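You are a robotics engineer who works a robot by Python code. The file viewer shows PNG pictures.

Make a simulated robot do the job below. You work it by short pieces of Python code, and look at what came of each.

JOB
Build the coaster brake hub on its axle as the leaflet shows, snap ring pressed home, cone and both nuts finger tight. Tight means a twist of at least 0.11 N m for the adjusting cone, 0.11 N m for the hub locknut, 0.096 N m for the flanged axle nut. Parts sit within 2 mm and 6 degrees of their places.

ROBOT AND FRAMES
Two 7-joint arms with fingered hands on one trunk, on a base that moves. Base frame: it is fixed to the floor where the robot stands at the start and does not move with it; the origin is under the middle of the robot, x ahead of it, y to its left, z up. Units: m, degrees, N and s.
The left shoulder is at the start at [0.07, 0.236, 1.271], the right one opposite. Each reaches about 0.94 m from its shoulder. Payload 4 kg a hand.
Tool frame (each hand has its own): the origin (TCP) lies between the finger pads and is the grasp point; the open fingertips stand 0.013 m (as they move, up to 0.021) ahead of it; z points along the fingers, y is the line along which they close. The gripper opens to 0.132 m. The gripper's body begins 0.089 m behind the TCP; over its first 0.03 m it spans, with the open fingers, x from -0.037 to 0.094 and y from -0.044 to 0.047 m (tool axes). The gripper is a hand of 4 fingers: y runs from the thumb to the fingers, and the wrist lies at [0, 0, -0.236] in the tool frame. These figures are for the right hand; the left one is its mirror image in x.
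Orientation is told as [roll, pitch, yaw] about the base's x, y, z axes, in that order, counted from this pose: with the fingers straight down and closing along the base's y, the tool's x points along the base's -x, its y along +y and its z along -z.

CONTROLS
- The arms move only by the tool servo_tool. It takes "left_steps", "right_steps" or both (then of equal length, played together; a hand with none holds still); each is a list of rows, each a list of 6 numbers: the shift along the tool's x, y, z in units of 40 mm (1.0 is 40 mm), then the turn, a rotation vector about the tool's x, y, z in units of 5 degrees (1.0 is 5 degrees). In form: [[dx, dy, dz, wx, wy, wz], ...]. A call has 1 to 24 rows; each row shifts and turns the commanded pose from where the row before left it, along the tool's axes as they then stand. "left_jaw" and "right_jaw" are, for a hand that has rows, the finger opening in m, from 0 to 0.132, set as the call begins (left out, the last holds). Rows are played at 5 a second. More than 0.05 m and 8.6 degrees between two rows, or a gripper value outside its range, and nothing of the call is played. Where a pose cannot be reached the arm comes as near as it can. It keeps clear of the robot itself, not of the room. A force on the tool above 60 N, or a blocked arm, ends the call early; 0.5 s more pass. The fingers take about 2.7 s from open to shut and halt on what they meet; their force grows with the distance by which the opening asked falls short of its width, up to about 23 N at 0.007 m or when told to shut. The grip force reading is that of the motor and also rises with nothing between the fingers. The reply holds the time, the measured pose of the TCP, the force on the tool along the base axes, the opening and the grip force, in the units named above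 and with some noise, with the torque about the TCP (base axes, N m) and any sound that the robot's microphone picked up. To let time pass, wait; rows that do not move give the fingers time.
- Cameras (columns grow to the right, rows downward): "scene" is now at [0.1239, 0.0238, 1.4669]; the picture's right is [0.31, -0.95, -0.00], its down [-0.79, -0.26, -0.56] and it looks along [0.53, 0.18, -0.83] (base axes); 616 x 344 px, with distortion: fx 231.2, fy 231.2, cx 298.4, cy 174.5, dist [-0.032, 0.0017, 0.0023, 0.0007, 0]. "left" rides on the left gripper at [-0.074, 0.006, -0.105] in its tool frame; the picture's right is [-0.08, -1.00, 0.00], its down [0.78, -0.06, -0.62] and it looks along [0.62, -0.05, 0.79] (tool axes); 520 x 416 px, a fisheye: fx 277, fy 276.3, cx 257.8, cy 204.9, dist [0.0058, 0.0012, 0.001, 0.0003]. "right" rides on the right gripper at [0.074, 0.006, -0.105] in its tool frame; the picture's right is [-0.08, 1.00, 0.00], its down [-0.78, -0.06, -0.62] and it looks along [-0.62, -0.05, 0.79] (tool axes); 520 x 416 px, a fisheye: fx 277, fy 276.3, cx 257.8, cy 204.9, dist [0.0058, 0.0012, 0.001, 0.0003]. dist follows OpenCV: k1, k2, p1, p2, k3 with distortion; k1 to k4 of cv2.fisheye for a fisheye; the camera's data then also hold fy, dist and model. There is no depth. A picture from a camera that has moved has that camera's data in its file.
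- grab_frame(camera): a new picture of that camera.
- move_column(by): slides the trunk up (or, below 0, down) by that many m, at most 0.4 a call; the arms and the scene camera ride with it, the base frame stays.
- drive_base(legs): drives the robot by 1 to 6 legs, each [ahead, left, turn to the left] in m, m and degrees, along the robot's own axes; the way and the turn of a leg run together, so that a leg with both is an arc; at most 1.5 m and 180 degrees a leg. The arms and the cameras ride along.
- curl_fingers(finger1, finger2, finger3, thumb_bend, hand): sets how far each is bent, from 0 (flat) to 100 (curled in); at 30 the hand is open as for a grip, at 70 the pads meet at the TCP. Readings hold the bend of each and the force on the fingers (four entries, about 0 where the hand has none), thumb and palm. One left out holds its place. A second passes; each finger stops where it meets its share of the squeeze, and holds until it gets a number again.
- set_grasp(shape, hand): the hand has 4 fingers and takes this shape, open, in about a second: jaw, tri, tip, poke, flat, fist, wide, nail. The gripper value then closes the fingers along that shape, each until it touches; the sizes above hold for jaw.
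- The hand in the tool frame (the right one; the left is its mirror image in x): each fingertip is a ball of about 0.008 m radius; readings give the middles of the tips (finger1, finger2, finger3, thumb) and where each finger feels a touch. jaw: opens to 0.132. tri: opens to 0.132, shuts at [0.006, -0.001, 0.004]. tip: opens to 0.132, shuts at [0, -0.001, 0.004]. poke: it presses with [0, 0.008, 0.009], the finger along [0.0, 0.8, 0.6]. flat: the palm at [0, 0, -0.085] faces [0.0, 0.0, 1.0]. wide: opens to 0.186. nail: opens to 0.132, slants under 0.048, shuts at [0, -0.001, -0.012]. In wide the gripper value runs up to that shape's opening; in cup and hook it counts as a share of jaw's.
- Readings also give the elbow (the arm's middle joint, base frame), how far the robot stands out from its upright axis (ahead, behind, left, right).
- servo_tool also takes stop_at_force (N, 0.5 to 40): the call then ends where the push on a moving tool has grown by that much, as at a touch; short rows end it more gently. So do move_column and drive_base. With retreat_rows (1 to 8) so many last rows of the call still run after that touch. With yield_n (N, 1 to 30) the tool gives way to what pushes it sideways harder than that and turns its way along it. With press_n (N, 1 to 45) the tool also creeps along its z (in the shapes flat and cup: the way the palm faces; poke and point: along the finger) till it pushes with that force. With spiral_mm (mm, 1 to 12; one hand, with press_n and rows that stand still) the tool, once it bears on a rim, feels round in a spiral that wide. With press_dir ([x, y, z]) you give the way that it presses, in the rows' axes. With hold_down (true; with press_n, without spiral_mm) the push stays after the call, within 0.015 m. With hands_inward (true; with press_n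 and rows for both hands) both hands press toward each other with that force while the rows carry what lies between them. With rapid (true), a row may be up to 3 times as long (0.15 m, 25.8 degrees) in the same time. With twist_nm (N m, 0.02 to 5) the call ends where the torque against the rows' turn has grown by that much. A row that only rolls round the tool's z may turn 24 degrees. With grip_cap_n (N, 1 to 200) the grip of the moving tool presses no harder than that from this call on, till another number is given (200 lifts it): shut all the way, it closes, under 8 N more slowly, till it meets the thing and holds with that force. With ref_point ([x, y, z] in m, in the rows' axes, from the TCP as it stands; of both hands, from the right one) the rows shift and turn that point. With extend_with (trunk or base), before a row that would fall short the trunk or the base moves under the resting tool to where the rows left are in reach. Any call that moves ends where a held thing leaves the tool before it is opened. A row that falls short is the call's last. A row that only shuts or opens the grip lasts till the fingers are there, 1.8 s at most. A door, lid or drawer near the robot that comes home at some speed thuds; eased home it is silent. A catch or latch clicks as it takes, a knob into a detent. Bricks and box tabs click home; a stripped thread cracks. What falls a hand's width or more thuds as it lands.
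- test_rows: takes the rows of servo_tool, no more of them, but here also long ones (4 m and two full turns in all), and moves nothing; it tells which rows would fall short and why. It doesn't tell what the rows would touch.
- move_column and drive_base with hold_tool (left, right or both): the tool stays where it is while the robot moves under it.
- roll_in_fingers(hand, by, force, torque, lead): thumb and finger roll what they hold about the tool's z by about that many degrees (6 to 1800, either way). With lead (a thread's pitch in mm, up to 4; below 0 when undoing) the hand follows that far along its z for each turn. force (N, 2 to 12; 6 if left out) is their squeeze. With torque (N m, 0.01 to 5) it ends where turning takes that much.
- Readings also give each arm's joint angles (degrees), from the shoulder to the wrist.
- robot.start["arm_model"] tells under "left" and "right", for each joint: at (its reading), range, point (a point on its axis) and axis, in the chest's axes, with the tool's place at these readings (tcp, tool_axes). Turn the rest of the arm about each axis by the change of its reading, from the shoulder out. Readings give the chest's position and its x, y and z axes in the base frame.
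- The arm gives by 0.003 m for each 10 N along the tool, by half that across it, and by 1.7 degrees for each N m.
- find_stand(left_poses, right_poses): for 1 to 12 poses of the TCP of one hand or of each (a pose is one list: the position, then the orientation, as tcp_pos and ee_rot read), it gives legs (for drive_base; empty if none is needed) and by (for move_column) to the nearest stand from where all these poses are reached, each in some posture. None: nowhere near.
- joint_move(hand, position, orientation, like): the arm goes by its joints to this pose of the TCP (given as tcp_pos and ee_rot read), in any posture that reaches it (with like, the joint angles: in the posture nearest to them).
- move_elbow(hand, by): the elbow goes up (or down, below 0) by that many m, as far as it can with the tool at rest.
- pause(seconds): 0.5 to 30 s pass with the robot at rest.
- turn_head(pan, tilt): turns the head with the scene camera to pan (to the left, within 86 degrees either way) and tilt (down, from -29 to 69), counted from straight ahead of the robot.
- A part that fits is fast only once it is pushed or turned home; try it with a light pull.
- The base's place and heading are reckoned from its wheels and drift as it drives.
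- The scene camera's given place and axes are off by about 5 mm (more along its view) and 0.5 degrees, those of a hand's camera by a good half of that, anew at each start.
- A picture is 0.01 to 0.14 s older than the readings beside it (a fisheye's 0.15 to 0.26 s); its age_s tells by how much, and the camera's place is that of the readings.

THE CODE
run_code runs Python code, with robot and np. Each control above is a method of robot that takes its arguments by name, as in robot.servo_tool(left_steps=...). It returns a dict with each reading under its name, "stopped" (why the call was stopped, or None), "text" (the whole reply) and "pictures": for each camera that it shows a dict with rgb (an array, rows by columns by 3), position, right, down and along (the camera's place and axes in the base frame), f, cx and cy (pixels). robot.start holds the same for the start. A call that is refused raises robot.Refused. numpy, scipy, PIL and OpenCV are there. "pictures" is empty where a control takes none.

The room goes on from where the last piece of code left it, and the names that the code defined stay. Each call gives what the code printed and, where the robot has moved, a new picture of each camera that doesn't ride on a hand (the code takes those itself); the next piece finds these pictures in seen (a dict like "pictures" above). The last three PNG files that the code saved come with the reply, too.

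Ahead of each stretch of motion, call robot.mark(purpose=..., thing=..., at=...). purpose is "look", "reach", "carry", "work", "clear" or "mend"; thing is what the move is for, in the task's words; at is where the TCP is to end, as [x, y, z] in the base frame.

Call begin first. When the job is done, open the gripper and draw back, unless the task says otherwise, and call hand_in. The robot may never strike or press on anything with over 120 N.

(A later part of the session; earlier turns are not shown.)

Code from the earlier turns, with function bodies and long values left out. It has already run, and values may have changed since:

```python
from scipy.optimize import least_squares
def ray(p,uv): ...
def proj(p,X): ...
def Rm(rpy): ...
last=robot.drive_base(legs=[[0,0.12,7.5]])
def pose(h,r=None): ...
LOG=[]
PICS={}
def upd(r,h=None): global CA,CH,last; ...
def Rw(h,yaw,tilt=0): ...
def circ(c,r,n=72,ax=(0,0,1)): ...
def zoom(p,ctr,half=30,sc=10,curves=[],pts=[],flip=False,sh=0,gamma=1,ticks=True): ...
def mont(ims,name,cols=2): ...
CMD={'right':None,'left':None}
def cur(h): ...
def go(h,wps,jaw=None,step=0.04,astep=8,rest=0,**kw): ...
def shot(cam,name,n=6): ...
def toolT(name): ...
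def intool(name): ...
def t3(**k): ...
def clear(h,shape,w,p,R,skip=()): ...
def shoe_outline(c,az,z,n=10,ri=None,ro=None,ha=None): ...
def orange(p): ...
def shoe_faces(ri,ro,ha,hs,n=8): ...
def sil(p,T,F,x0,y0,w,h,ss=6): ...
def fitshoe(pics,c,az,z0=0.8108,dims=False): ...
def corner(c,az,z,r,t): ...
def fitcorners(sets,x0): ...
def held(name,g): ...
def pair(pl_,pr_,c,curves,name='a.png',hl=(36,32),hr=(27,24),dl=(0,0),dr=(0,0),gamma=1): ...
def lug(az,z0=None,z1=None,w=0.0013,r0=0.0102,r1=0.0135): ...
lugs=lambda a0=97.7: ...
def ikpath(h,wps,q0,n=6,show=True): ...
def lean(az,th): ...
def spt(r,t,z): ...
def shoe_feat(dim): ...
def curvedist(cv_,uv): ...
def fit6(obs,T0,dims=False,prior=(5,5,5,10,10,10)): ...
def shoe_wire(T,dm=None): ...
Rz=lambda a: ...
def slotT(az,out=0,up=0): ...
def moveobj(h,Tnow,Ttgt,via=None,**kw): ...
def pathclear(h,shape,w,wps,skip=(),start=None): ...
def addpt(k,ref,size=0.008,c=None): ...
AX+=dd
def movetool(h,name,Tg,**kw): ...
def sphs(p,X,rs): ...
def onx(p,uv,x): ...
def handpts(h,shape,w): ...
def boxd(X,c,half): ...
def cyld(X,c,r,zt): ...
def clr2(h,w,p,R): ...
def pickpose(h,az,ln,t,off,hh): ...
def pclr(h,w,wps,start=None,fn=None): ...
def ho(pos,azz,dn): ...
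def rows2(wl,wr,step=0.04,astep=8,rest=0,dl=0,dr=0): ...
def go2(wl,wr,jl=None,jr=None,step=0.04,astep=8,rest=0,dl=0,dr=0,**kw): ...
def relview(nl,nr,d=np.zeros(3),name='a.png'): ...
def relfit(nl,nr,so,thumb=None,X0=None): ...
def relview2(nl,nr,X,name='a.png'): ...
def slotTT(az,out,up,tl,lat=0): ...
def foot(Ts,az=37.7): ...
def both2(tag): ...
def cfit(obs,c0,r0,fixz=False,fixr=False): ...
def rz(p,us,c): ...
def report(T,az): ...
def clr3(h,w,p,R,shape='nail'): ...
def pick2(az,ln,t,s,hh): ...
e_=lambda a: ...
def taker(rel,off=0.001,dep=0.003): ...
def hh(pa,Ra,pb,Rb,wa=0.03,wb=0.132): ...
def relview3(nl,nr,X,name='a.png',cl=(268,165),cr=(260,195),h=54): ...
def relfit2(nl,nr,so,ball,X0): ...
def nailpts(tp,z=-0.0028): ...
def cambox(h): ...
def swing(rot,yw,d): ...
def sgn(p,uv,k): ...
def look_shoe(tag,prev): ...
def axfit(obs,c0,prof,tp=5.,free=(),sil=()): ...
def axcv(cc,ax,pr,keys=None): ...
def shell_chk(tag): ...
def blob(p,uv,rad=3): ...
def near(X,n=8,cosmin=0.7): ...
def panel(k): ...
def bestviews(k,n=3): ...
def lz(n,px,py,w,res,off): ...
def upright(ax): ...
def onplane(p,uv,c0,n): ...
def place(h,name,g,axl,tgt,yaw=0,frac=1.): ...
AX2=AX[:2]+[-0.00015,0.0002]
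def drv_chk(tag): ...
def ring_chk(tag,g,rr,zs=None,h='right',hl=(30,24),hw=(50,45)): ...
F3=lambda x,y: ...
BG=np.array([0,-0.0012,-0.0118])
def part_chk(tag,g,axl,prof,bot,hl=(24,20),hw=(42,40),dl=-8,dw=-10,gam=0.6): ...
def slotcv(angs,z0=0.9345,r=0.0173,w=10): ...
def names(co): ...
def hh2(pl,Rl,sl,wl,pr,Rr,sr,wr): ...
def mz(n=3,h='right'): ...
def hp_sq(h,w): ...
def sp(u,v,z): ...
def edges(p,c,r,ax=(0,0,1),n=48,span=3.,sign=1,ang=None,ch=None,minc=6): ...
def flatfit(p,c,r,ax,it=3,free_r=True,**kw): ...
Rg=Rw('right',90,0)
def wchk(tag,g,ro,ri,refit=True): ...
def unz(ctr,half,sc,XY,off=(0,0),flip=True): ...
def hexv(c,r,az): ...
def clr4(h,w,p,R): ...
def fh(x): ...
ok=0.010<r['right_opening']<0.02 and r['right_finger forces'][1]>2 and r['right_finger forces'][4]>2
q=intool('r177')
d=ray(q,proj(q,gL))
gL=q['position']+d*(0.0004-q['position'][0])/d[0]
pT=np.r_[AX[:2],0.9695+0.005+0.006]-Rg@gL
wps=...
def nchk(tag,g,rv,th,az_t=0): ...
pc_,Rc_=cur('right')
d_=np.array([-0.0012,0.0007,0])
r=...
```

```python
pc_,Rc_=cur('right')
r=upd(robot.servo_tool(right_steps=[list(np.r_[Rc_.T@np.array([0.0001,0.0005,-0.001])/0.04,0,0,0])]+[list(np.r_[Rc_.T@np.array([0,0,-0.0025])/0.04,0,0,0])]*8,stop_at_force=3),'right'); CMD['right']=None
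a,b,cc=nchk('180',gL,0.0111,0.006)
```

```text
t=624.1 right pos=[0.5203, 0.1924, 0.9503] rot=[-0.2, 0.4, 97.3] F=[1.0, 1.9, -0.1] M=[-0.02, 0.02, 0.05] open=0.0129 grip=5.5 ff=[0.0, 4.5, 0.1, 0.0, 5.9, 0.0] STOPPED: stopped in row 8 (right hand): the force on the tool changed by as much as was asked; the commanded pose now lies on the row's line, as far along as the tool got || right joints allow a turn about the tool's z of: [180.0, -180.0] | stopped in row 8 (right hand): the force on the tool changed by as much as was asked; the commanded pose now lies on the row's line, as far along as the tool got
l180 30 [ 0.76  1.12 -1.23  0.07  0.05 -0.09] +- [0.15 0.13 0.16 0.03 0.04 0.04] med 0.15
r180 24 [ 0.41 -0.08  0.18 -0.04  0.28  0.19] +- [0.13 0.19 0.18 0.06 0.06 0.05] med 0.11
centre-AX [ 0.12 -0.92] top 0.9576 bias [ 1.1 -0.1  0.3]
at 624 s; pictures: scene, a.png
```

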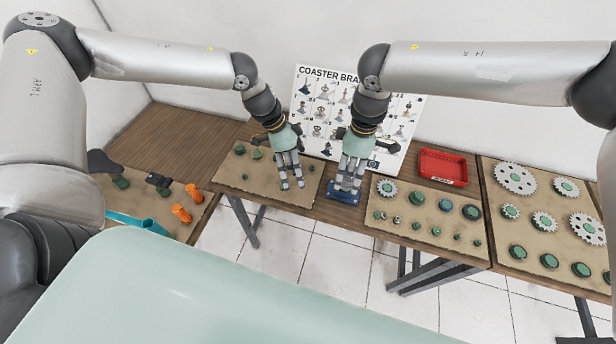

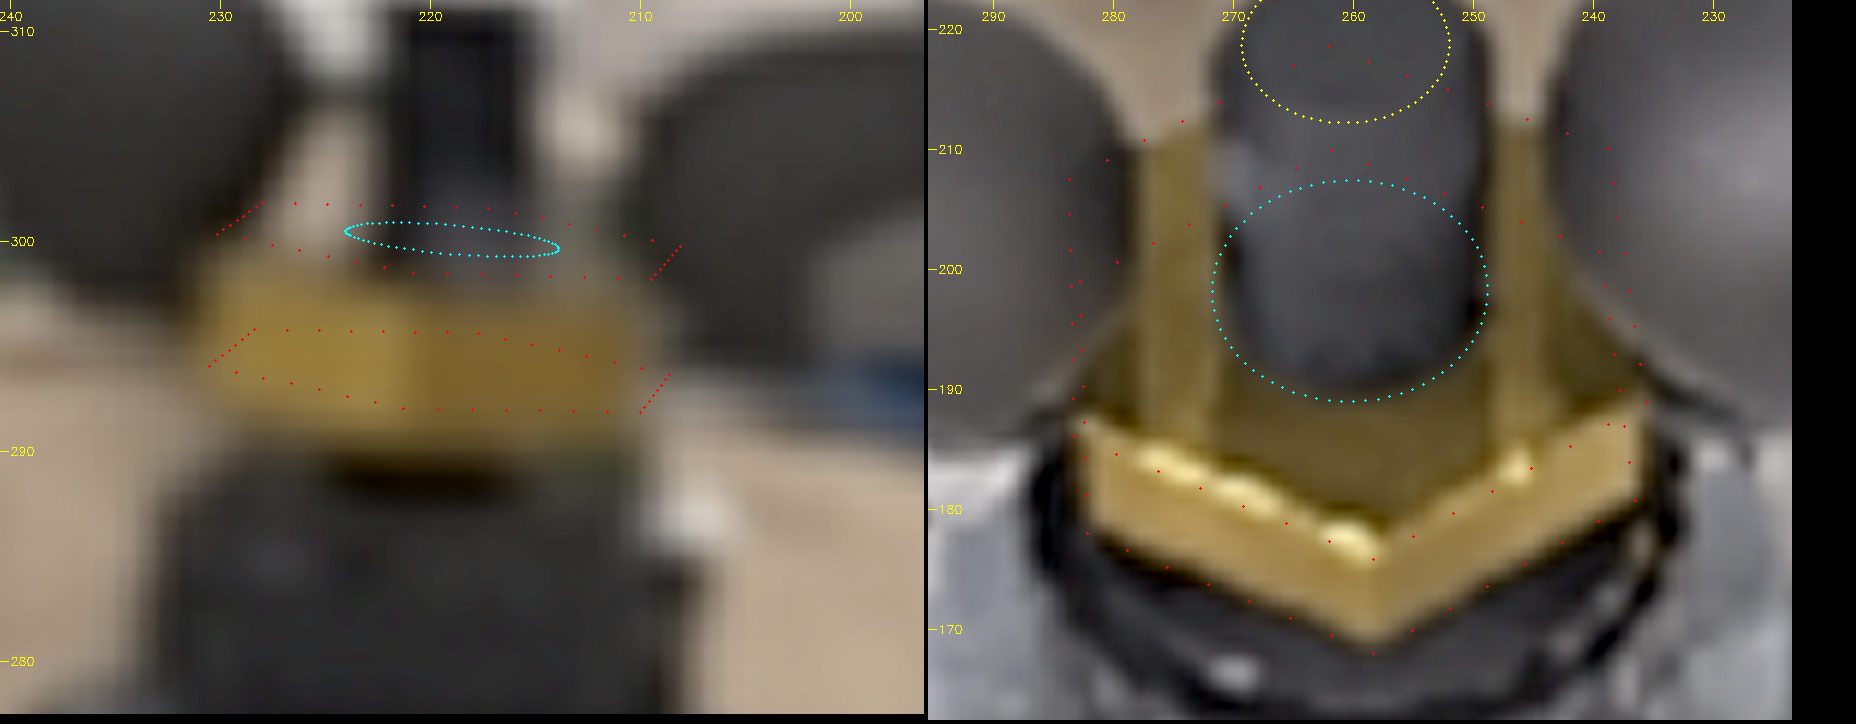

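```python
for L_ in LOG:
    if 425<L_['t']<495: print(L_['t'],L_['right_tcp_pos'],L_['right_force'],L_['right_opening'],L_.get('sound'),(L_['stopped'] or '')[:30])
pc_,Rc_=cur('right')
r=upd(robot.servo_tool(right_steps=[list(np.r_[Rc_.T@np.array([0.0001,0.0004,-0.001])/0.04,0,0,0])]+[list(np.r_[Rc_.T@np.array([0,0,-0.001])/0.04,0,0,0])]*5,stop_at_force=2.5),'right'); CMD['right']=None
a,b,cc=nchk('181',gL,0.0111,0.006)
```

```text
425.5 [0.5133, -0.163, 0.817] [0.0, -0.4, 0.0] 0.02 None 
430.5 [0.5218, 0.1924, 0.9731] [0.5, 0.0, -0.5] 0.0194 None 
431.8 [0.5215, 0.1923, 0.9675] [-0.1, -0.1, 0.5] 0.0194 None 
432.9 [0.5204, 0.1931, 0.967] [-0.8, 0.1, -0.9] 0.0194 None 
438.1 [0.5189, 0.1937, 0.9305] [0.7, 2.2, -0.6] 0.0199 None stopped in row 23 (right hand)
440.2 [0.5198, 0.1963, 0.9312] [-0.3, 0.3, 1.0] 0.0311 None 
441.1 [0.5205, 0.1941, 0.9334] [1.1, 0.3, -1.2] 0.0307 None 
491.8 [0.5228, 0.1932, 0.9307] [-0.1, 0.5, 0.0] 0.0296 None 
494.9 [0.5216, 0.1927, 0.9336] [-0.2, 0.6, 0.4] 0.0294 None 
t=625.1 right pos=[0.5204, 0.1925, 0.9504] rot=[-0.2, 0.4, 97.3] F=[-1.8, 0.6, 0.1] M=[-0.05, 0.01, 0.0] open=0.0126 grip=5.7 ff=[0.0, 5.2, 0.1, 0.1, 4.0, 0.0] STOPPED: stopped in row 2 (right hand): the force on the tool changed by as much as was asked; the commanded pose now lies on the row's line, as far along as the tool got || right joints allow a turn about the tool's z of: [180.0, -180.0] | stopped in row 2 (right hand): the force on the tool changed by as much as was asked; the commanded pose now lies on the row's line, as far along as the tool got
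l181 30 [ 0.5   0.96 -0.86  0.09  0.06 -0.09] +- [0.15 0.13 0.16 0.03 0.04 0.04] med 0.18
r181 24 [ 0.39 -0.07  0.17 -0.08  0.32  0.17] +- [0.13 0.19 0.18 0.06 0.06 0.05] med 0.11
centre-AX [ 0.2  -0.85] top 0.9577 bias [ 1.1 -0.2  0.3]
at 625 s; pictures: scene, a.png
```

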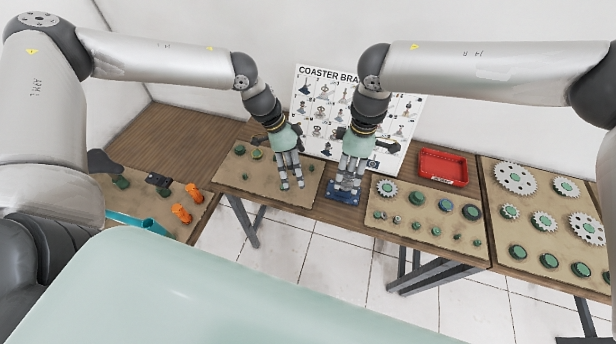

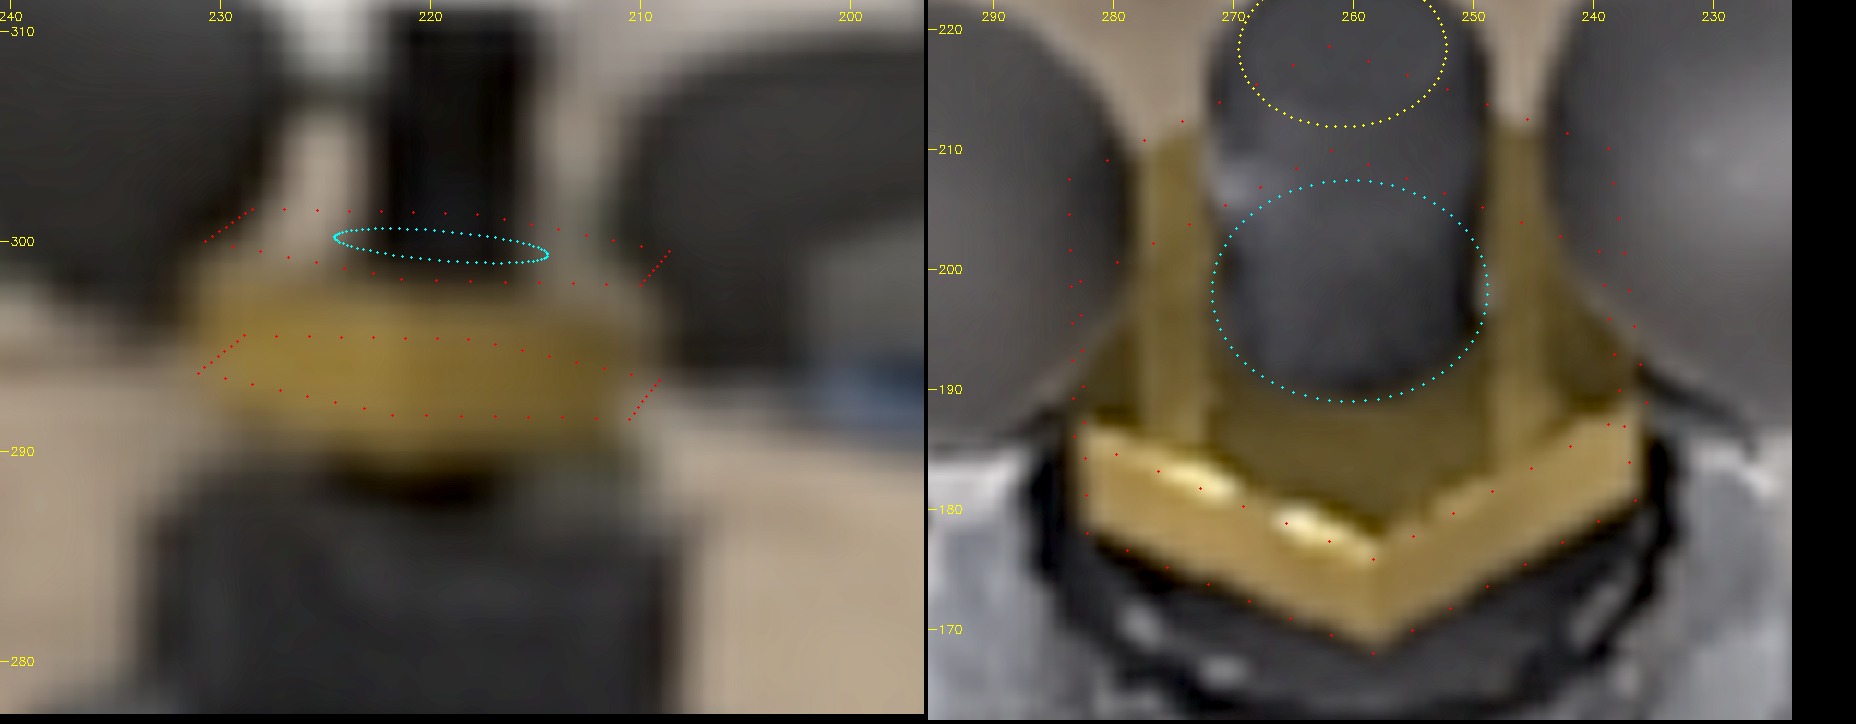

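```python
robot.mark(purpose='work',thing='hub locknut',at=[0.521,0.193,0.942])
r=upd(robot.servo_tool(right_steps=[[0.]*6]*3,right_jaw=0.025),'right')
shot('right','r182')
pc_,Rc_=cur('right'); r=go('right',[(pc_+[-0.0003,0.0006,-0.008],Rg,0.003)],rest=2,stop_at_force=3)
a,b=both2('183'); print('balls',held('r183',BG).round(4),last['right_fingertips'])
def hexcv(z,rv,th,az):
    V=hexv(np.r_[AX2,z],rv,az); E=np.concatenate([np.linspace(V[i],V[(i+1)%6],8) for i in range(6)]); return np.r_[E,E-[0,0,th]]
cL=np.r_[AX2,0.951]; cv_=[hexcv(0.9565,0.0111,0.006,97.3),circ(np.r_[AX2,0.945],0.0111),circ(np.r_[AX2,0.9435],0.01255)]
mont([zoom(a,proj(a,cL),(26,20),17,cv_,flip=True,sh=0.7,gamma=.8),zoom(b,proj(b,cL),(46,36),10,cv_,flip=True,sh=0.7,gamma=.7)],'a.png')
```

```text
t=627.0 right pos=[0.5226, 0.1938, 0.9506] rot=[-0.2, 0.4, 97.3] F=[-0.2, 0.2, 0.3] M=[-0.02, 0.01, 0.04] open=0.0255 grip=0.0 ff=[0.1, 0.1, 0.1, 0.0, 0.0, 0.1] || right joints allow a turn about the tool's z of: [180.0, -180.0]
t=628.3 right pos=[0.5188, 0.193, 0.9415] rot=[0.0, 0.1, 97.8] F=[-0.3, 0.1, -1.1] M=[0.0, 0.0, 0.0] open=0.0255 grip=0.0 ff=[0.0, 0.0, 0.0, 0.1, 0.1, 0.0] || right joints allow a turn about the tool's z of: [180.0, -180.0]
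   read-cmd [-3.5 -1.4 -1.1 -0.1 -0.   0.1]
l183 30 [ 0.49  0.91 -0.87  0.1   0.07 -0.09] +- [0.15 0.13 0.17 0.03 0.04 0.04] med 0.18
r183 22 [-1.04  0.01 -0.35 -0.09  0.21  0.12] +- [0.13 0.16 0.2  0.05 0.07 0.04] med 0.09
balls [0.5213 0.1941 0.9535] [[0.0231, 0.0992, -0.0086], [-0.0001, 0.0203, -0.0111], [-0.0228, 0.1023, -0.0119], [-0.0002, -0.0228, -0.0128]]
at 628 s; pictures: scene, a.png
```

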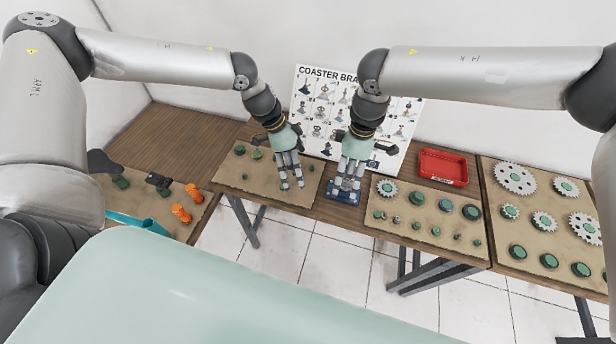

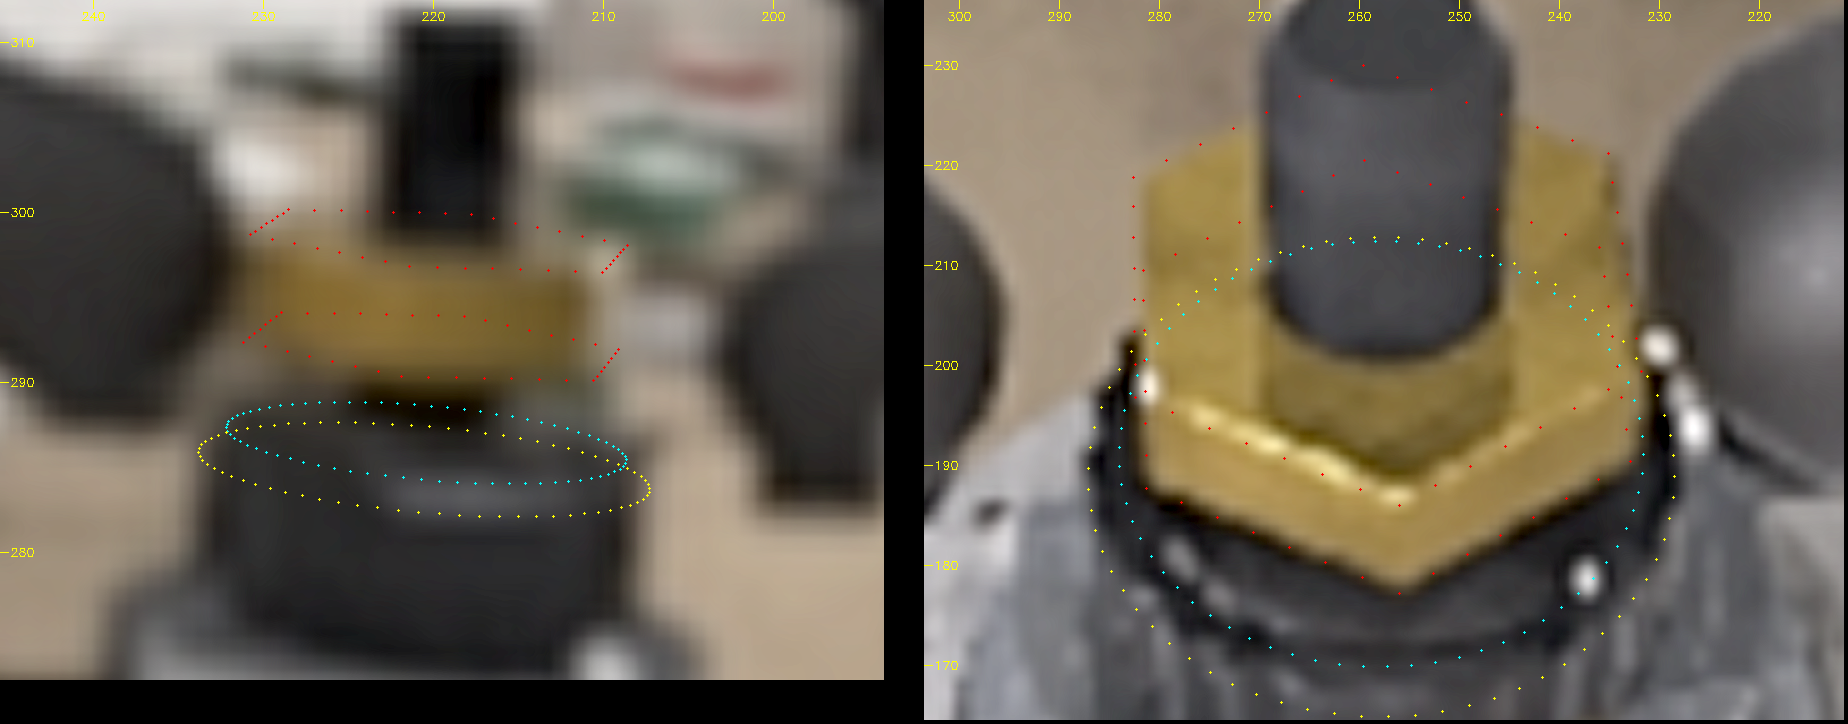

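```python
r=upd(robot.roll_in_fingers(hand='right',by=1440,force=5,torque=0.15),'right'); CMD['right']=None
a,b=both2('184'); print('balls',held('r184',BG).round(4),last['right_fingertips'])
cv_=[circ(np.r_[AX2,0.9523],0.0096),circ(np.r_[AX2,0.945],0.0111),circ(np.r_[AX2,0.9435],0.01255)]
mont([zoom(a,proj(a,cL),(26,20),17,cv_,flip=True,sh=0.7,gamma=.8),zoom(b,proj(b,cL),(46,36),10,cv_,flip=True,sh=0.7,gamma=.7)],'a.png')
```

```text
t=690.0 right pos=[0.5228, 0.1942, 0.9424] rot=[0.0, -0.4, -63.1] F=[0.1, -0.3, -0.4] M=[-0.03, -0.03, -0.01] open=0.0234 grip=0.0 ff=[0.1, 0.0, 0.0, 0.0, 0.0, 0.1] || fingers rolled: 1060.0 | strokes: 7
l184 28 [ 0.47  0.92 -0.85  0.11  0.08 -0.1 ] +- [0.15 0.13 0.17 0.03 0.04 0.04] med 0.19
r184 7 [-0.68 -0.02 -0.37 -0.02  0.13 -0.04] +- [0.4  0.3  0.48 0.11 0.2  0.06] med 0.10
balls [0.5208 0.1933 0.954 ] [[0.0232, 0.1021, -0.0127], [-0.0001, 0.0203, -0.0113], [-0.0226, 0.1012, -0.0097], [-0.0005, -0.0203, -0.013]]
at 690 s; pictures: scene, a.png
```

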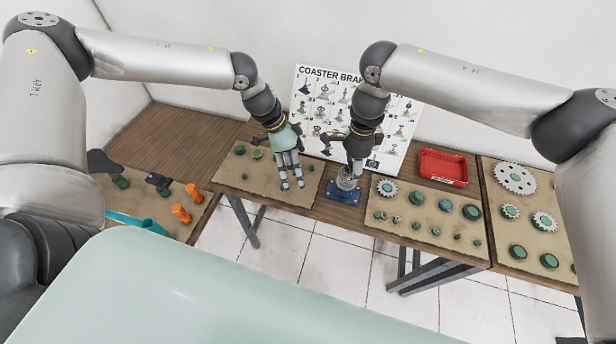

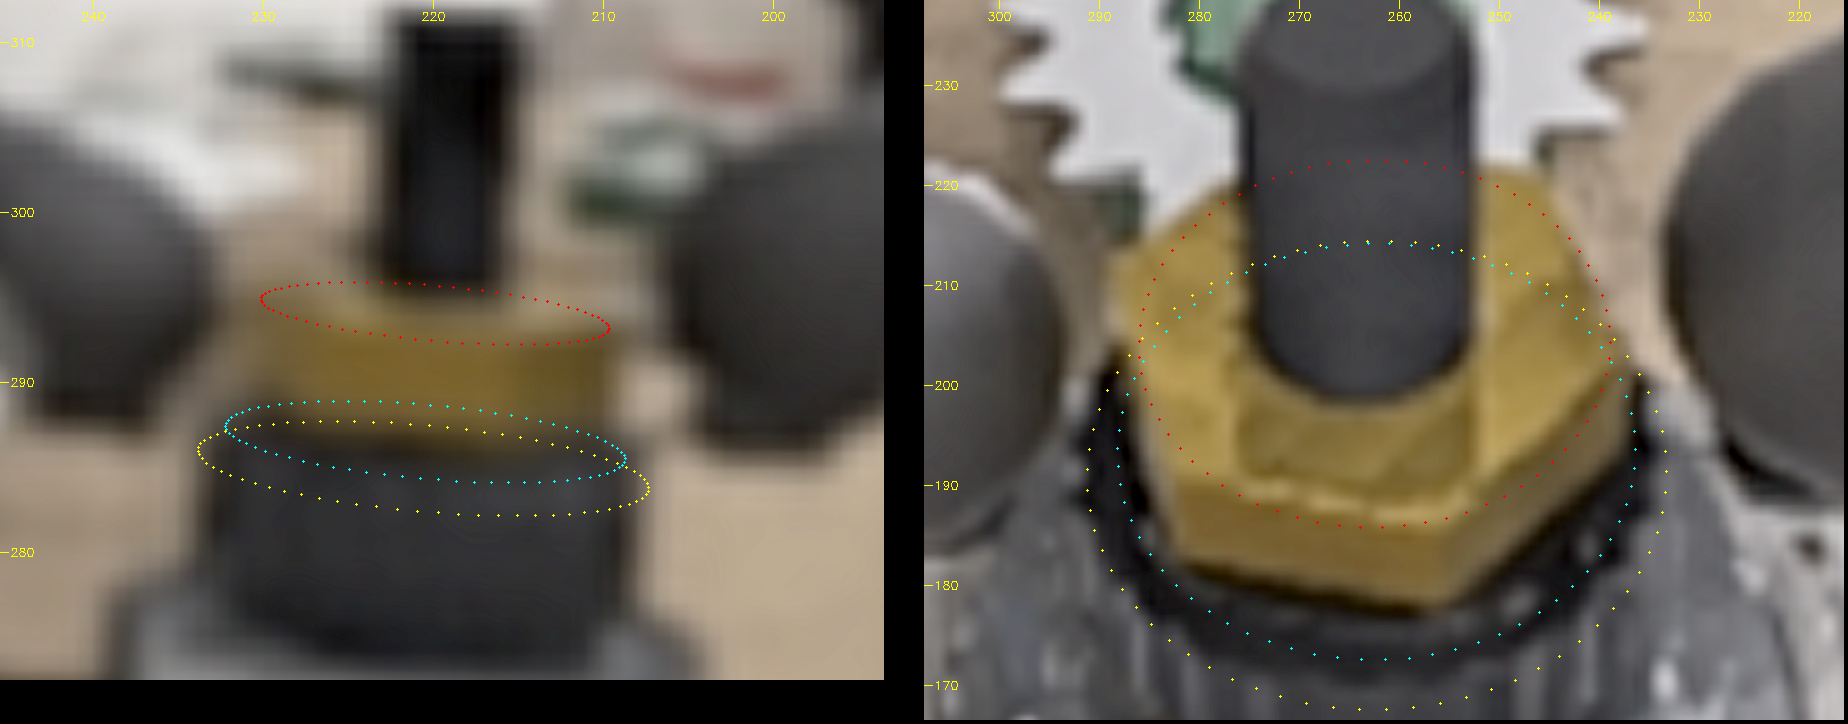

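```python
Ub=unz(proj(b,cL),(46,36),10,[(1110,258),(1170,482),(1448,520),(1636,355),(1545,168),(1178,562),(1445,612)],off=(924,0))
def fh(x):
    V=hexv(np.r_[AX2+x[2:4]/1000,x[0]/1000],0.0110,x[1]); B=V-[0,0,x[4]/1000]
    return np.r_[(proj(b,np.r_[V[:5],B[1:3]])-Ub).ravel(),x[2:4]/0.3]
best=min([least_squares(fh,[952.5,az,0,0,6]) for az in range(0,360,30)],key=lambda s:s.cost); print(best.x.round(2),best.fun.std().round(2))
print([ (yw,hh2(*pose('left'),'tip',0.0735,pose('right')[0],Rm([0,0,yw]),'nail',0.03)[0]) for yw in range(-60,130,15)])
print(last['text'][-200:])
```

```text
[953.77   9.54   0.21   0.09   6.17] 0.44
[(-60, 57.4), (-45, 65.5), (-30, 51.4), (-15, 46.9), (0, 44.9), (15, 32.4), (30, 21.5), (45, 27.0), (60, 22.1), (75, 34.5), (90, 58.4), (105, 82.2), (120, 102.2)]
 0.322]
chest position: [-0.0037, 0.1234, 1.2745]
chest axes: [[0.9911, 0.133, -0.004], [-0.133, 0.9911, -0.0011], [0.0039, 0.0016, 1.0]]
head pan, tilt: [18.2, 55.6]
fingers rolled: 1060.0
strokes: 7
at 690 s; pictures: none, as the robot has not moved
```

```python
pr_,Rr_=pose('right')
print([ (yw,hh2(*pose('left'),'tip',0.0735,pr_,Rm([0,0,yw]),'nail',0.03)[0],clr4('right',0.03,pr_,Rm([0,0,yw]))['leaf']) for yw in range(130,260,20)])
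ctr=np.r_[AX2,0.9538-0.0118]
def about(yaw,z=None,off=(0,0)):
    R_=Rm([0,0,yaw]); return (np.r_[AX2+np.array(off),0.942 if z is None else z]-R_@[0,-0.001,0],R_)
r=upd(robot.servo_tool(right_steps=[[0.]*6]*1,right_jaw=0.030),'right'); CMD['right']=None
wps=[about(yw,0.9425,(-0.0005,0)) for yw in (-40,0,45,90,135,189.5)]
r=go('right',wps,astep=22.5,rest=2)
a,b=both2('185'); print('balls',held('r185',BG).round(4),last['right_fingertips'])
cv_=[hexcv(0.9535,0.011,0.006,9.5),circ(np.r_[AX2,0.945],0.0111),circ(np.r_[AX2,0.9435],0.01255)]
mont([zoom(a,proj(a,cL),(26,20),17,cv_,flip=True,sh=0.7,gamma=.8),zoom(b,proj(b,cL),(46,36),10,cv_,flip=True,sh=0.7,gamma=.7)],'a.png')
```

```text
[(130, 109.4, 137.8), (150, 106.8, 146.8), (170, 94.8, 143.2), (190, 80.5, 138.4), (210, 73.2, 117.9), (230, 74.0, 95.4), (250, 76.9, 81.9)]
t=690.8 right pos=[0.5228, 0.1941, 0.9424] rot=[0.0, -0.4, -63.1] F=[-0.7, 0.4, 0.1] M=[0.04, -0.01, 0.0] open=0.0287 grip=0.1 ff=[0.1, 0.0, 0.0, 0.1, 0.0, 0.0] || right joints allow a turn about the tool's z of: [20.0, -340.0]
t=693.9 right pos=[0.5218, 0.1921, 0.943] rot=[0.1, 0.0, -170.2] F=[-0.5, 1.1, -0.7] M=[0.01, 0.02, 0.03] open=0.0285 grip=0.1 ff=[0.1, 0.0, 0.0, 0.0, 0.1, 0.0] || right joints allow a turn about the tool's z of: [280.0, -90.0]
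   read-cmd [ 0.1 -0.1  0.5 -0.1 -0.   0.3]
l185 30 [ 0.66  0.71 -0.94  0.1   0.05 -0.09] +- [0.15 0.13 0.16 0.03 0.04 0.04] med 0.16
r185 2 [ 0.38 -0.24 -0.38 -0.05 -0.03 -0.16] +- [0.43 0.41 0.49 0.16 0.16 0.17] med 0.88
balls [0.5221 0.193  0.9542] [[0.0232, 0.1021, -0.0127], [-0.0001, 0.0226, -0.0108], [-0.0226, 0.1012, -0.0097], [-0.0002, -0.0254, -0.0129]]
at 694 s; pictures: scene, a.png
```

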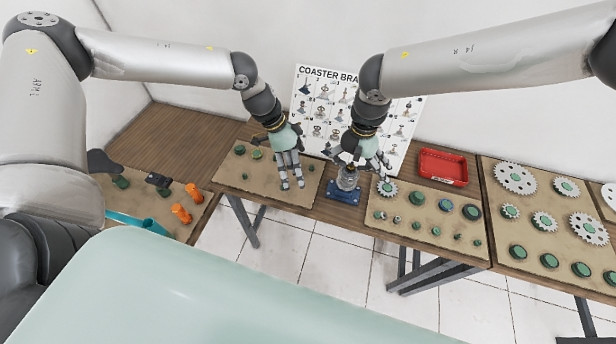

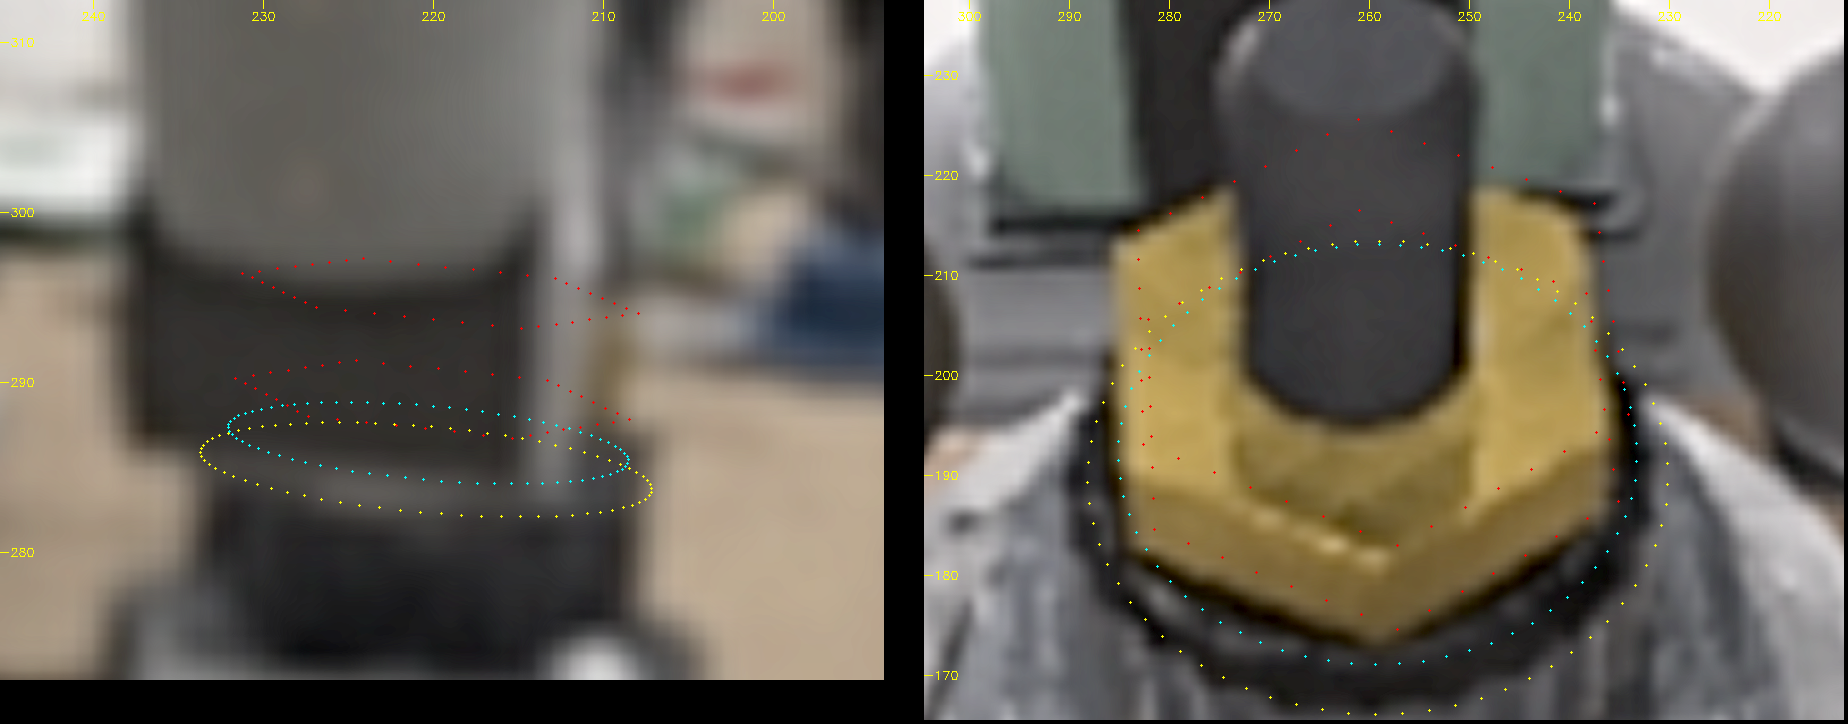

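```python
r=upd(robot.servo_tool(right_steps=[[0.]*6]*4,right_jaw=0.0,grip_cap_n=14),'right')
r=upd(robot.servo_tool(right_steps=[[0,0,0,0,0,0.6]]*2+[[0,0,0,0,0,1.6]]*22,twist_nm=0.13),'right'); CMD['right']=None
mz(2)
a,b=both2('186'); print('balls',held('r186',BG).round(4),last['right_fingertips'])
cv_=[hexcv(0.9525,0.011,0.006,last['right_ee_rot'][2]),circ(np.r_[AX2,0.945],0.0111),circ(np.r_[AX2,0.9435],0.01255)]
mont([zoom(a,proj(a,cL),(26,20),17,cv_,flip=True,sh=0.7,gamma=.8),zoom(b,proj(b,cL),(46,36),10,cv_,flip=True,sh=0.7,gamma=.7)],'a.png')
```

```text
t=696.2 right pos=[0.522, 0.1917, 0.9432] rot=[0.1, 0.1, -170.5] F=[0.5, -1.4, -0.2] M=[0.03, -0.01, 0.04] open=0.0136 grip=13.9 ff=[0.0, 13.2, 0.0, 0.1, 12.0, 0.0] || right joints allow a turn about the tool's z of: [280.0, -90.0]
t=701.4 right pos=[0.522, 0.193, 0.9437] rot=[0.2, 0.1, 7.2] F=[-0.2, 6.1, 0.4] M=[-0.01, -0.02, 0.05] open=0.0132 grip=14.4 ff=[0.0, 14.9, 0.0, 0.0, 9.6, 0.0] || right joints allow a turn about the tool's z of: [90.0, -270.0]
Mz [0.06, 0.05] 0.055 F [0.95, 5.18, 0.29]
l186 30 [ 0.59  1.1  -1.04  0.07  0.05 -0.09] +- [0.15 0.13 0.16 0.03 0.04 0.04] med 0.13
r186 23 [-0.23 -0.04 -1.13  0.03  0.1   0.1 ] +- [0.21 0.19 0.35 0.06 0.13 0.05] med 0.14
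balls [0.522  0.1915 0.9545] [[0.0231, 0.0783, 0.0036], [-0.0002, 0.0153, -0.0104], [-0.0229, 0.087, -0.0001], [0.0, -0.0185, -0.0117]]
at 702 s; pictures: scene, a.png
```

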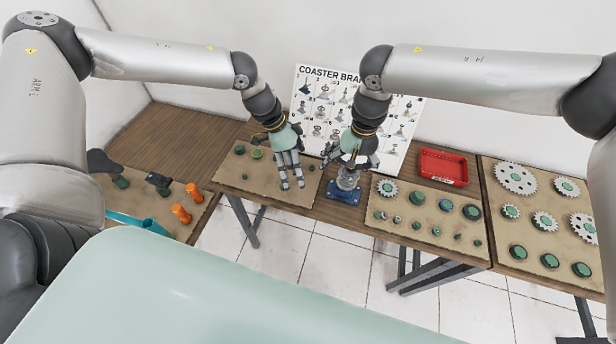

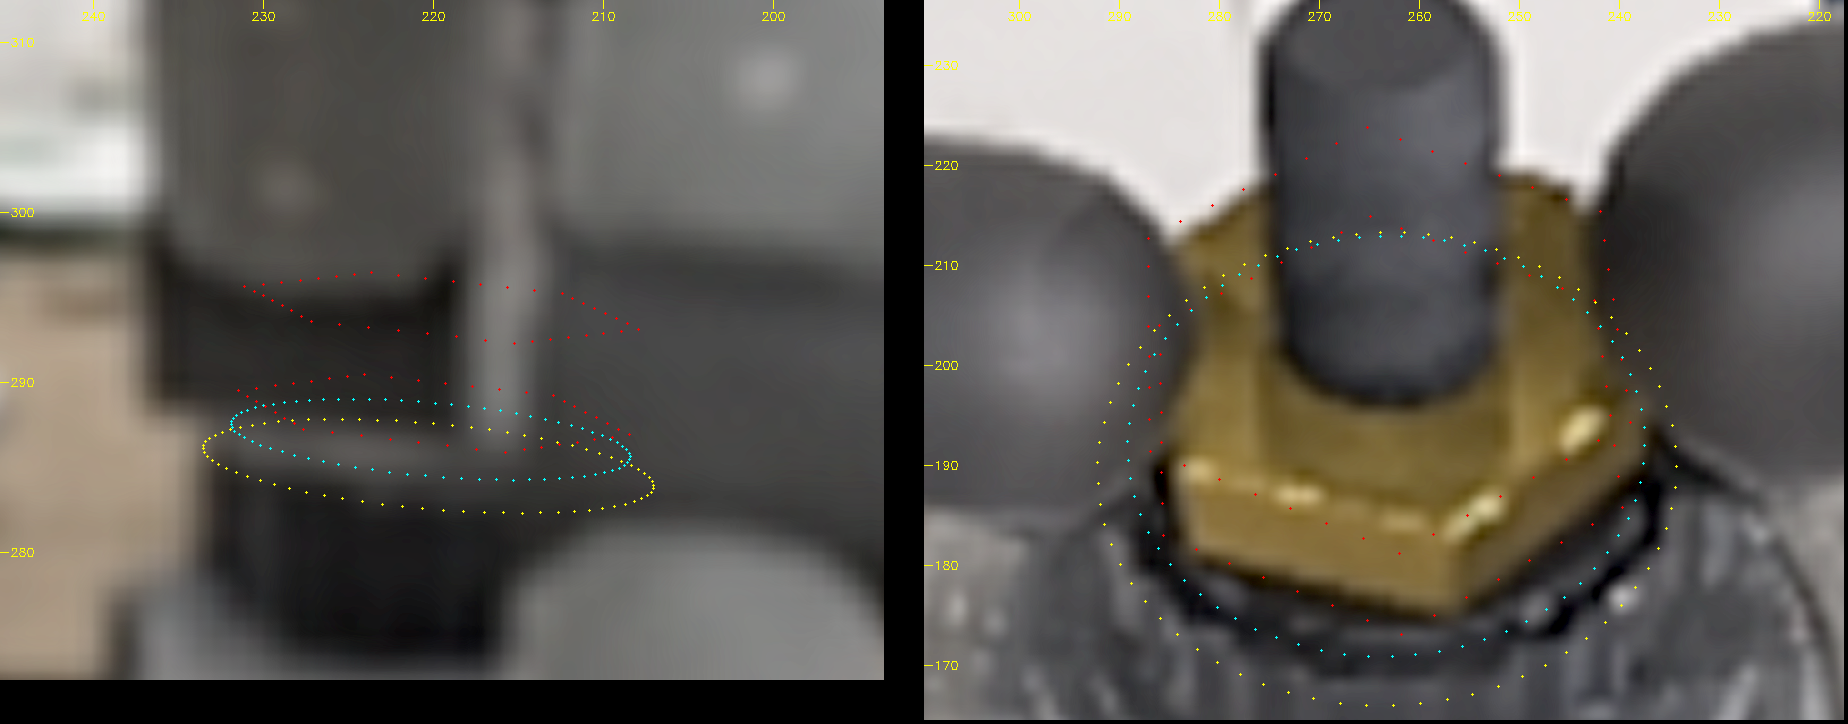

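```python
pc_,Rc_=cur('right'); dd=Rc_.T@np.array([0,0.0010,0])/0.04
r=upd(robot.servo_tool(right_steps=[[dd[0],dd[1],0,0,0,0.6]]+[[0,0,0,0,0,1.0]]*13,twist_nm=0.12),'right'); CMD['right']=None
mz(2)
a,b=both2('187'); print('balls',held('r187',BG).round(4),last['right_fingertips'])
cv_=[hexcv(0.9525,0.011,0.006,last['right_ee_rot'][2]),circ(np.r_[AX2,0.945],0.0111),circ(np.r_[AX2,0.9435],0.01255)]
mont([zoom(a,proj(a,cL),(26,20),17,cv_,flip=True,sh=0.7,gamma=.8),zoom(b,proj(b,cL),(46,36),10,cv_,flip=True,sh=0.7,gamma=.7)],'a.png')
```

```text
t=705.5 right pos=[0.5223, 0.1928, 0.9437] rot=[-0.4, 0.1, -60.5] F=[2.4, 6.6, 1.6] M=[-0.06, 0.02, 0.01] open=0.0128 grip=13.8 ff=[0.1, 16.4, 0.0, 0.0, 9.9, 0.0] || right joints allow a turn about the tool's z of: [30.0, -340.0]
Mz [0.03, 0.01] 0.02 F [2.16, 5.66, 1.23]
l187 29 [ 0.64  1.12 -1.01  0.06  0.06 -0.1 ] +- [0.16 0.13 0.18 0.03 0.04 0.04] med 0.16
r187 7 [-0.41  0.66 -0.65  0.08  0.18 -0.04] +- [0.4  0.3  0.48 0.1  0.2  0.06] med 0.06
balls [0.5213 0.1928 0.9549] [[0.0231, 0.0783, 0.0036], [-0.0003, 0.0139, -0.0107], [-0.0229, 0.087, -0.0001], [-0.0003, -0.0165, -0.0125]]
at 707 s; pictures: scene, a.png
```

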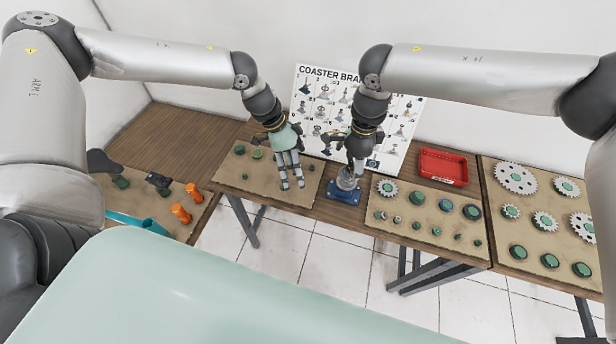

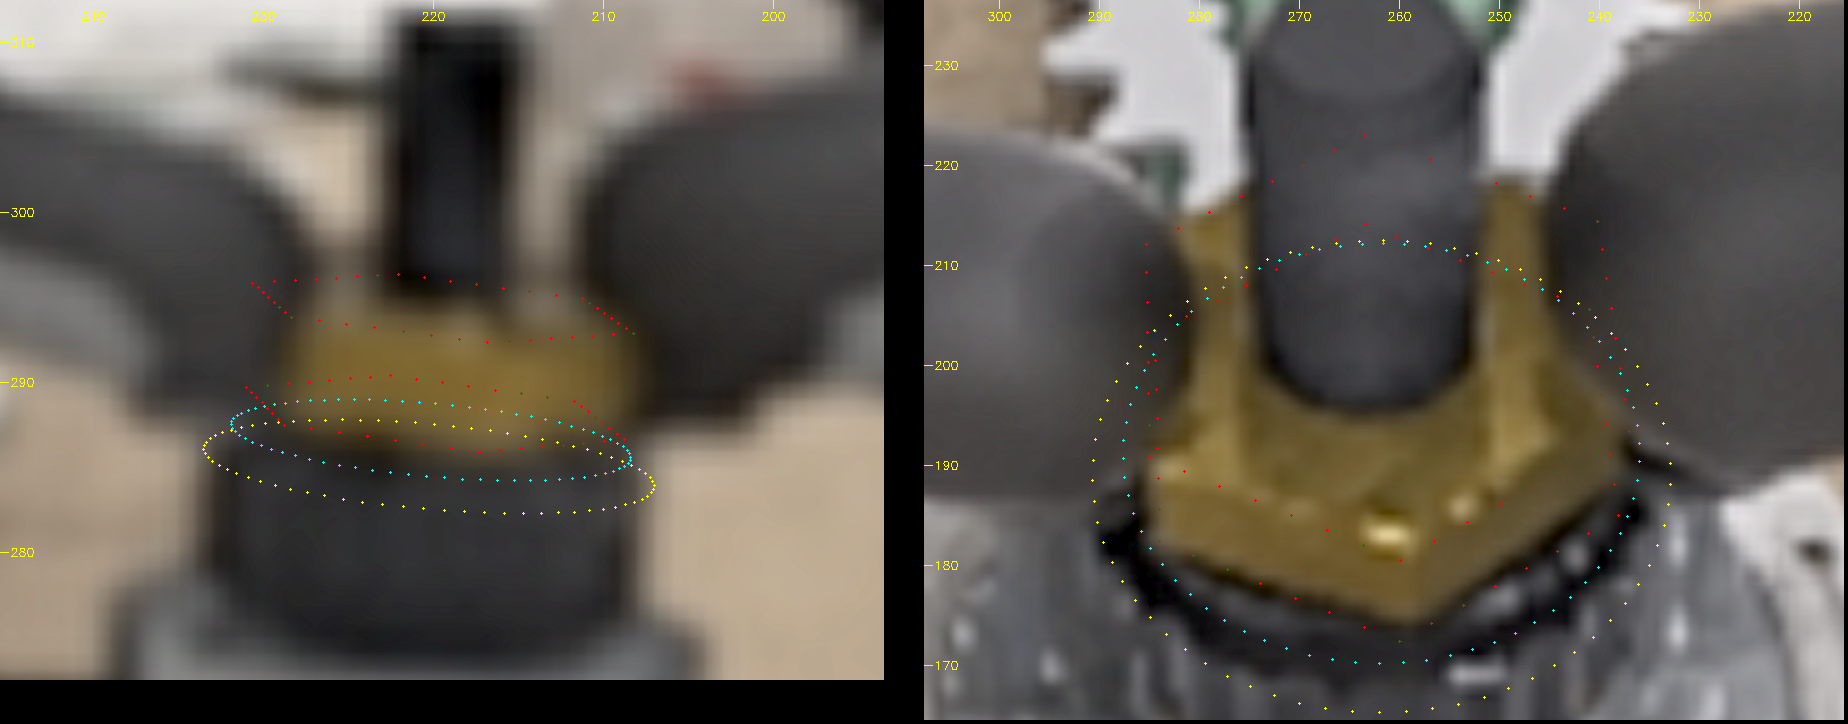

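```python
def about(yaw,z=0.942,off=(0,0),py=-0.002):
    R_=Rm([0,0,yaw]); return (np.r_[AX2+np.array(off),z]-R_@[0,py,0],R_)
r=upd(robot.servo_tool(right_steps=[[0.]*6]*2,right_jaw=0.030),'right'); CMD['right']=None
wps=[about(yw,0.9418,(-0.0003,0)) for yw in (-38,7,52,97,142,187,232,244)]
r=go('right',wps,astep=22.6,rest=1)
shot('right','r188'); q=intool('r188')
r=upd(robot.servo_tool(right_steps=[[0.]*6]*3,right_jaw=0.0,grip_cap_n=12),'right')
shot('right','r189')
mont([zoom(PICS[n_],(262,200),(46,36),10,flip=True,sh=.5,gamma=.8) for n_ in ('r188','r189')],'a.png')
```

```text
t=709.2 right pos=[0.5221, 0.193, 0.944] rot=[-0.6, -0.1, -60.8] F=[-0.2, -0.3, -0.4] M=[-0.02, 0.0, 0.0] open=0.0306 grip=0.1 ff=[0.0, 0.1, 0.2, 0.1, 0.0, 0.1] || right joints allow a turn about the tool's z of: [30.0, -340.0]
t=712.8 right pos=[0.5216, 0.1904, 0.9404] rot=[0.0, 0.4, -115.4] F=[-0.4, 0.5, -0.2] M=[0.01, -0.01, 0.01] open=0.0305 grip=0.0 ff=[0.1, 0.0, 0.1, 0.1, 0.1, 0.1] || right joints allow a turn about the tool's z of: [330.0, -30.0]
   read-cmd [-2.  -1.9 -1.4  0.4 -0.2  0.6]
t=714.7 right pos=[0.5221, 0.1904, 0.9401] rot=[-0.1, 0.5, -115.6] F=[0.7, -2.4, 1.6] M=[0.04, -0.04, 0.0] open=0.0177 grip=11.7 ff=[0.1, 11.5, 0.1, 0.0, 9.2, 0.1] || right joints allow a turn about the tool's z of: [330.0, -30.0]
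at 715 s; pictures: scene, a.png
```

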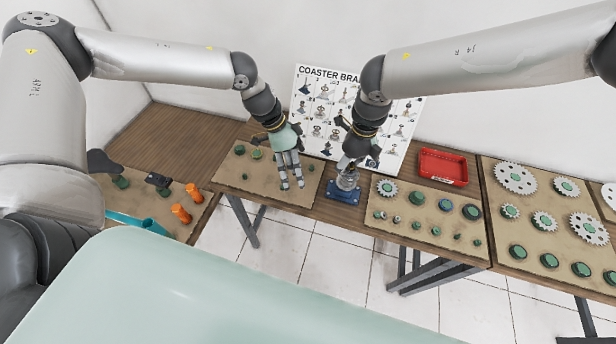

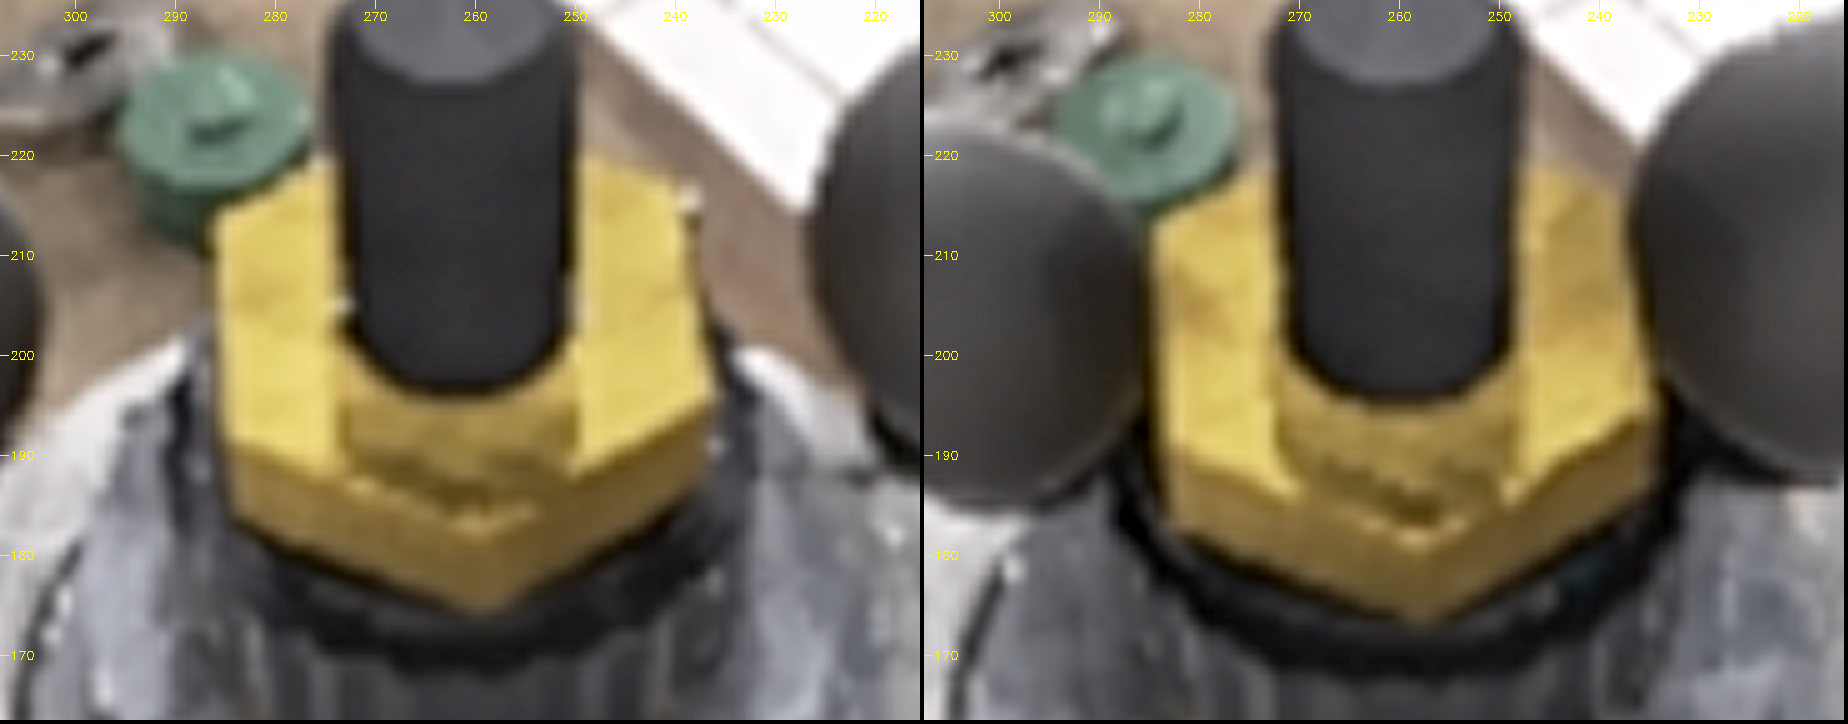

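```python
pc_,Rc_=cur('right'); r=go('right',[(pc_+[0,-0.0003,0.0016],Rc_,0.002)],rest=3,jaw=0.0)
a,b=both2('190'); print(last['right_fingertips'])
mont([zoom(a,proj(a,cL),(26,20),17,cv_[1:],flip=True,sh=0.7,gamma=.8),zoom(b,(262,200),(46,36),10,flip=True,sh=0.7,gamma=.7)],'a.png')
```

```text
t=715.7 right pos=[0.5221, 0.1904, 0.9404] rot=[-0.1, 0.5, -115.6] F=[-1.3, -1.7, -3.0] M=[-0.01, -0.05, -0.01] open=0.017 grip=11.5 ff=[0.1, 9.9, 0.0, 0.1, 8.6, 0.0] || right joints allow a turn about the tool's z of: [330.0, -30.0]
   read-cmd [-1.5 -1.6 -3.   0.5 -0.1  0.4]
l190 30 [ 0.66  0.86 -0.86  0.11  0.08 -0.1 ] +- [0.15 0.13 0.16 0.03 0.04 0.04] med 0.19
r190 12 [-0.46 -0.12 -1.85  0.07 -0.01  0.13] +- [0.22 0.22 0.25 0.09 0.1  0.04] med 0.07
[[0.0234, 0.0826, 0.0022], [-0.0008, 0.016, -0.0106], [-0.0227, 0.0837, 0.0023], [0.0005, -0.0207, -0.012]]
at 716 s; pictures: scene, a.png
```

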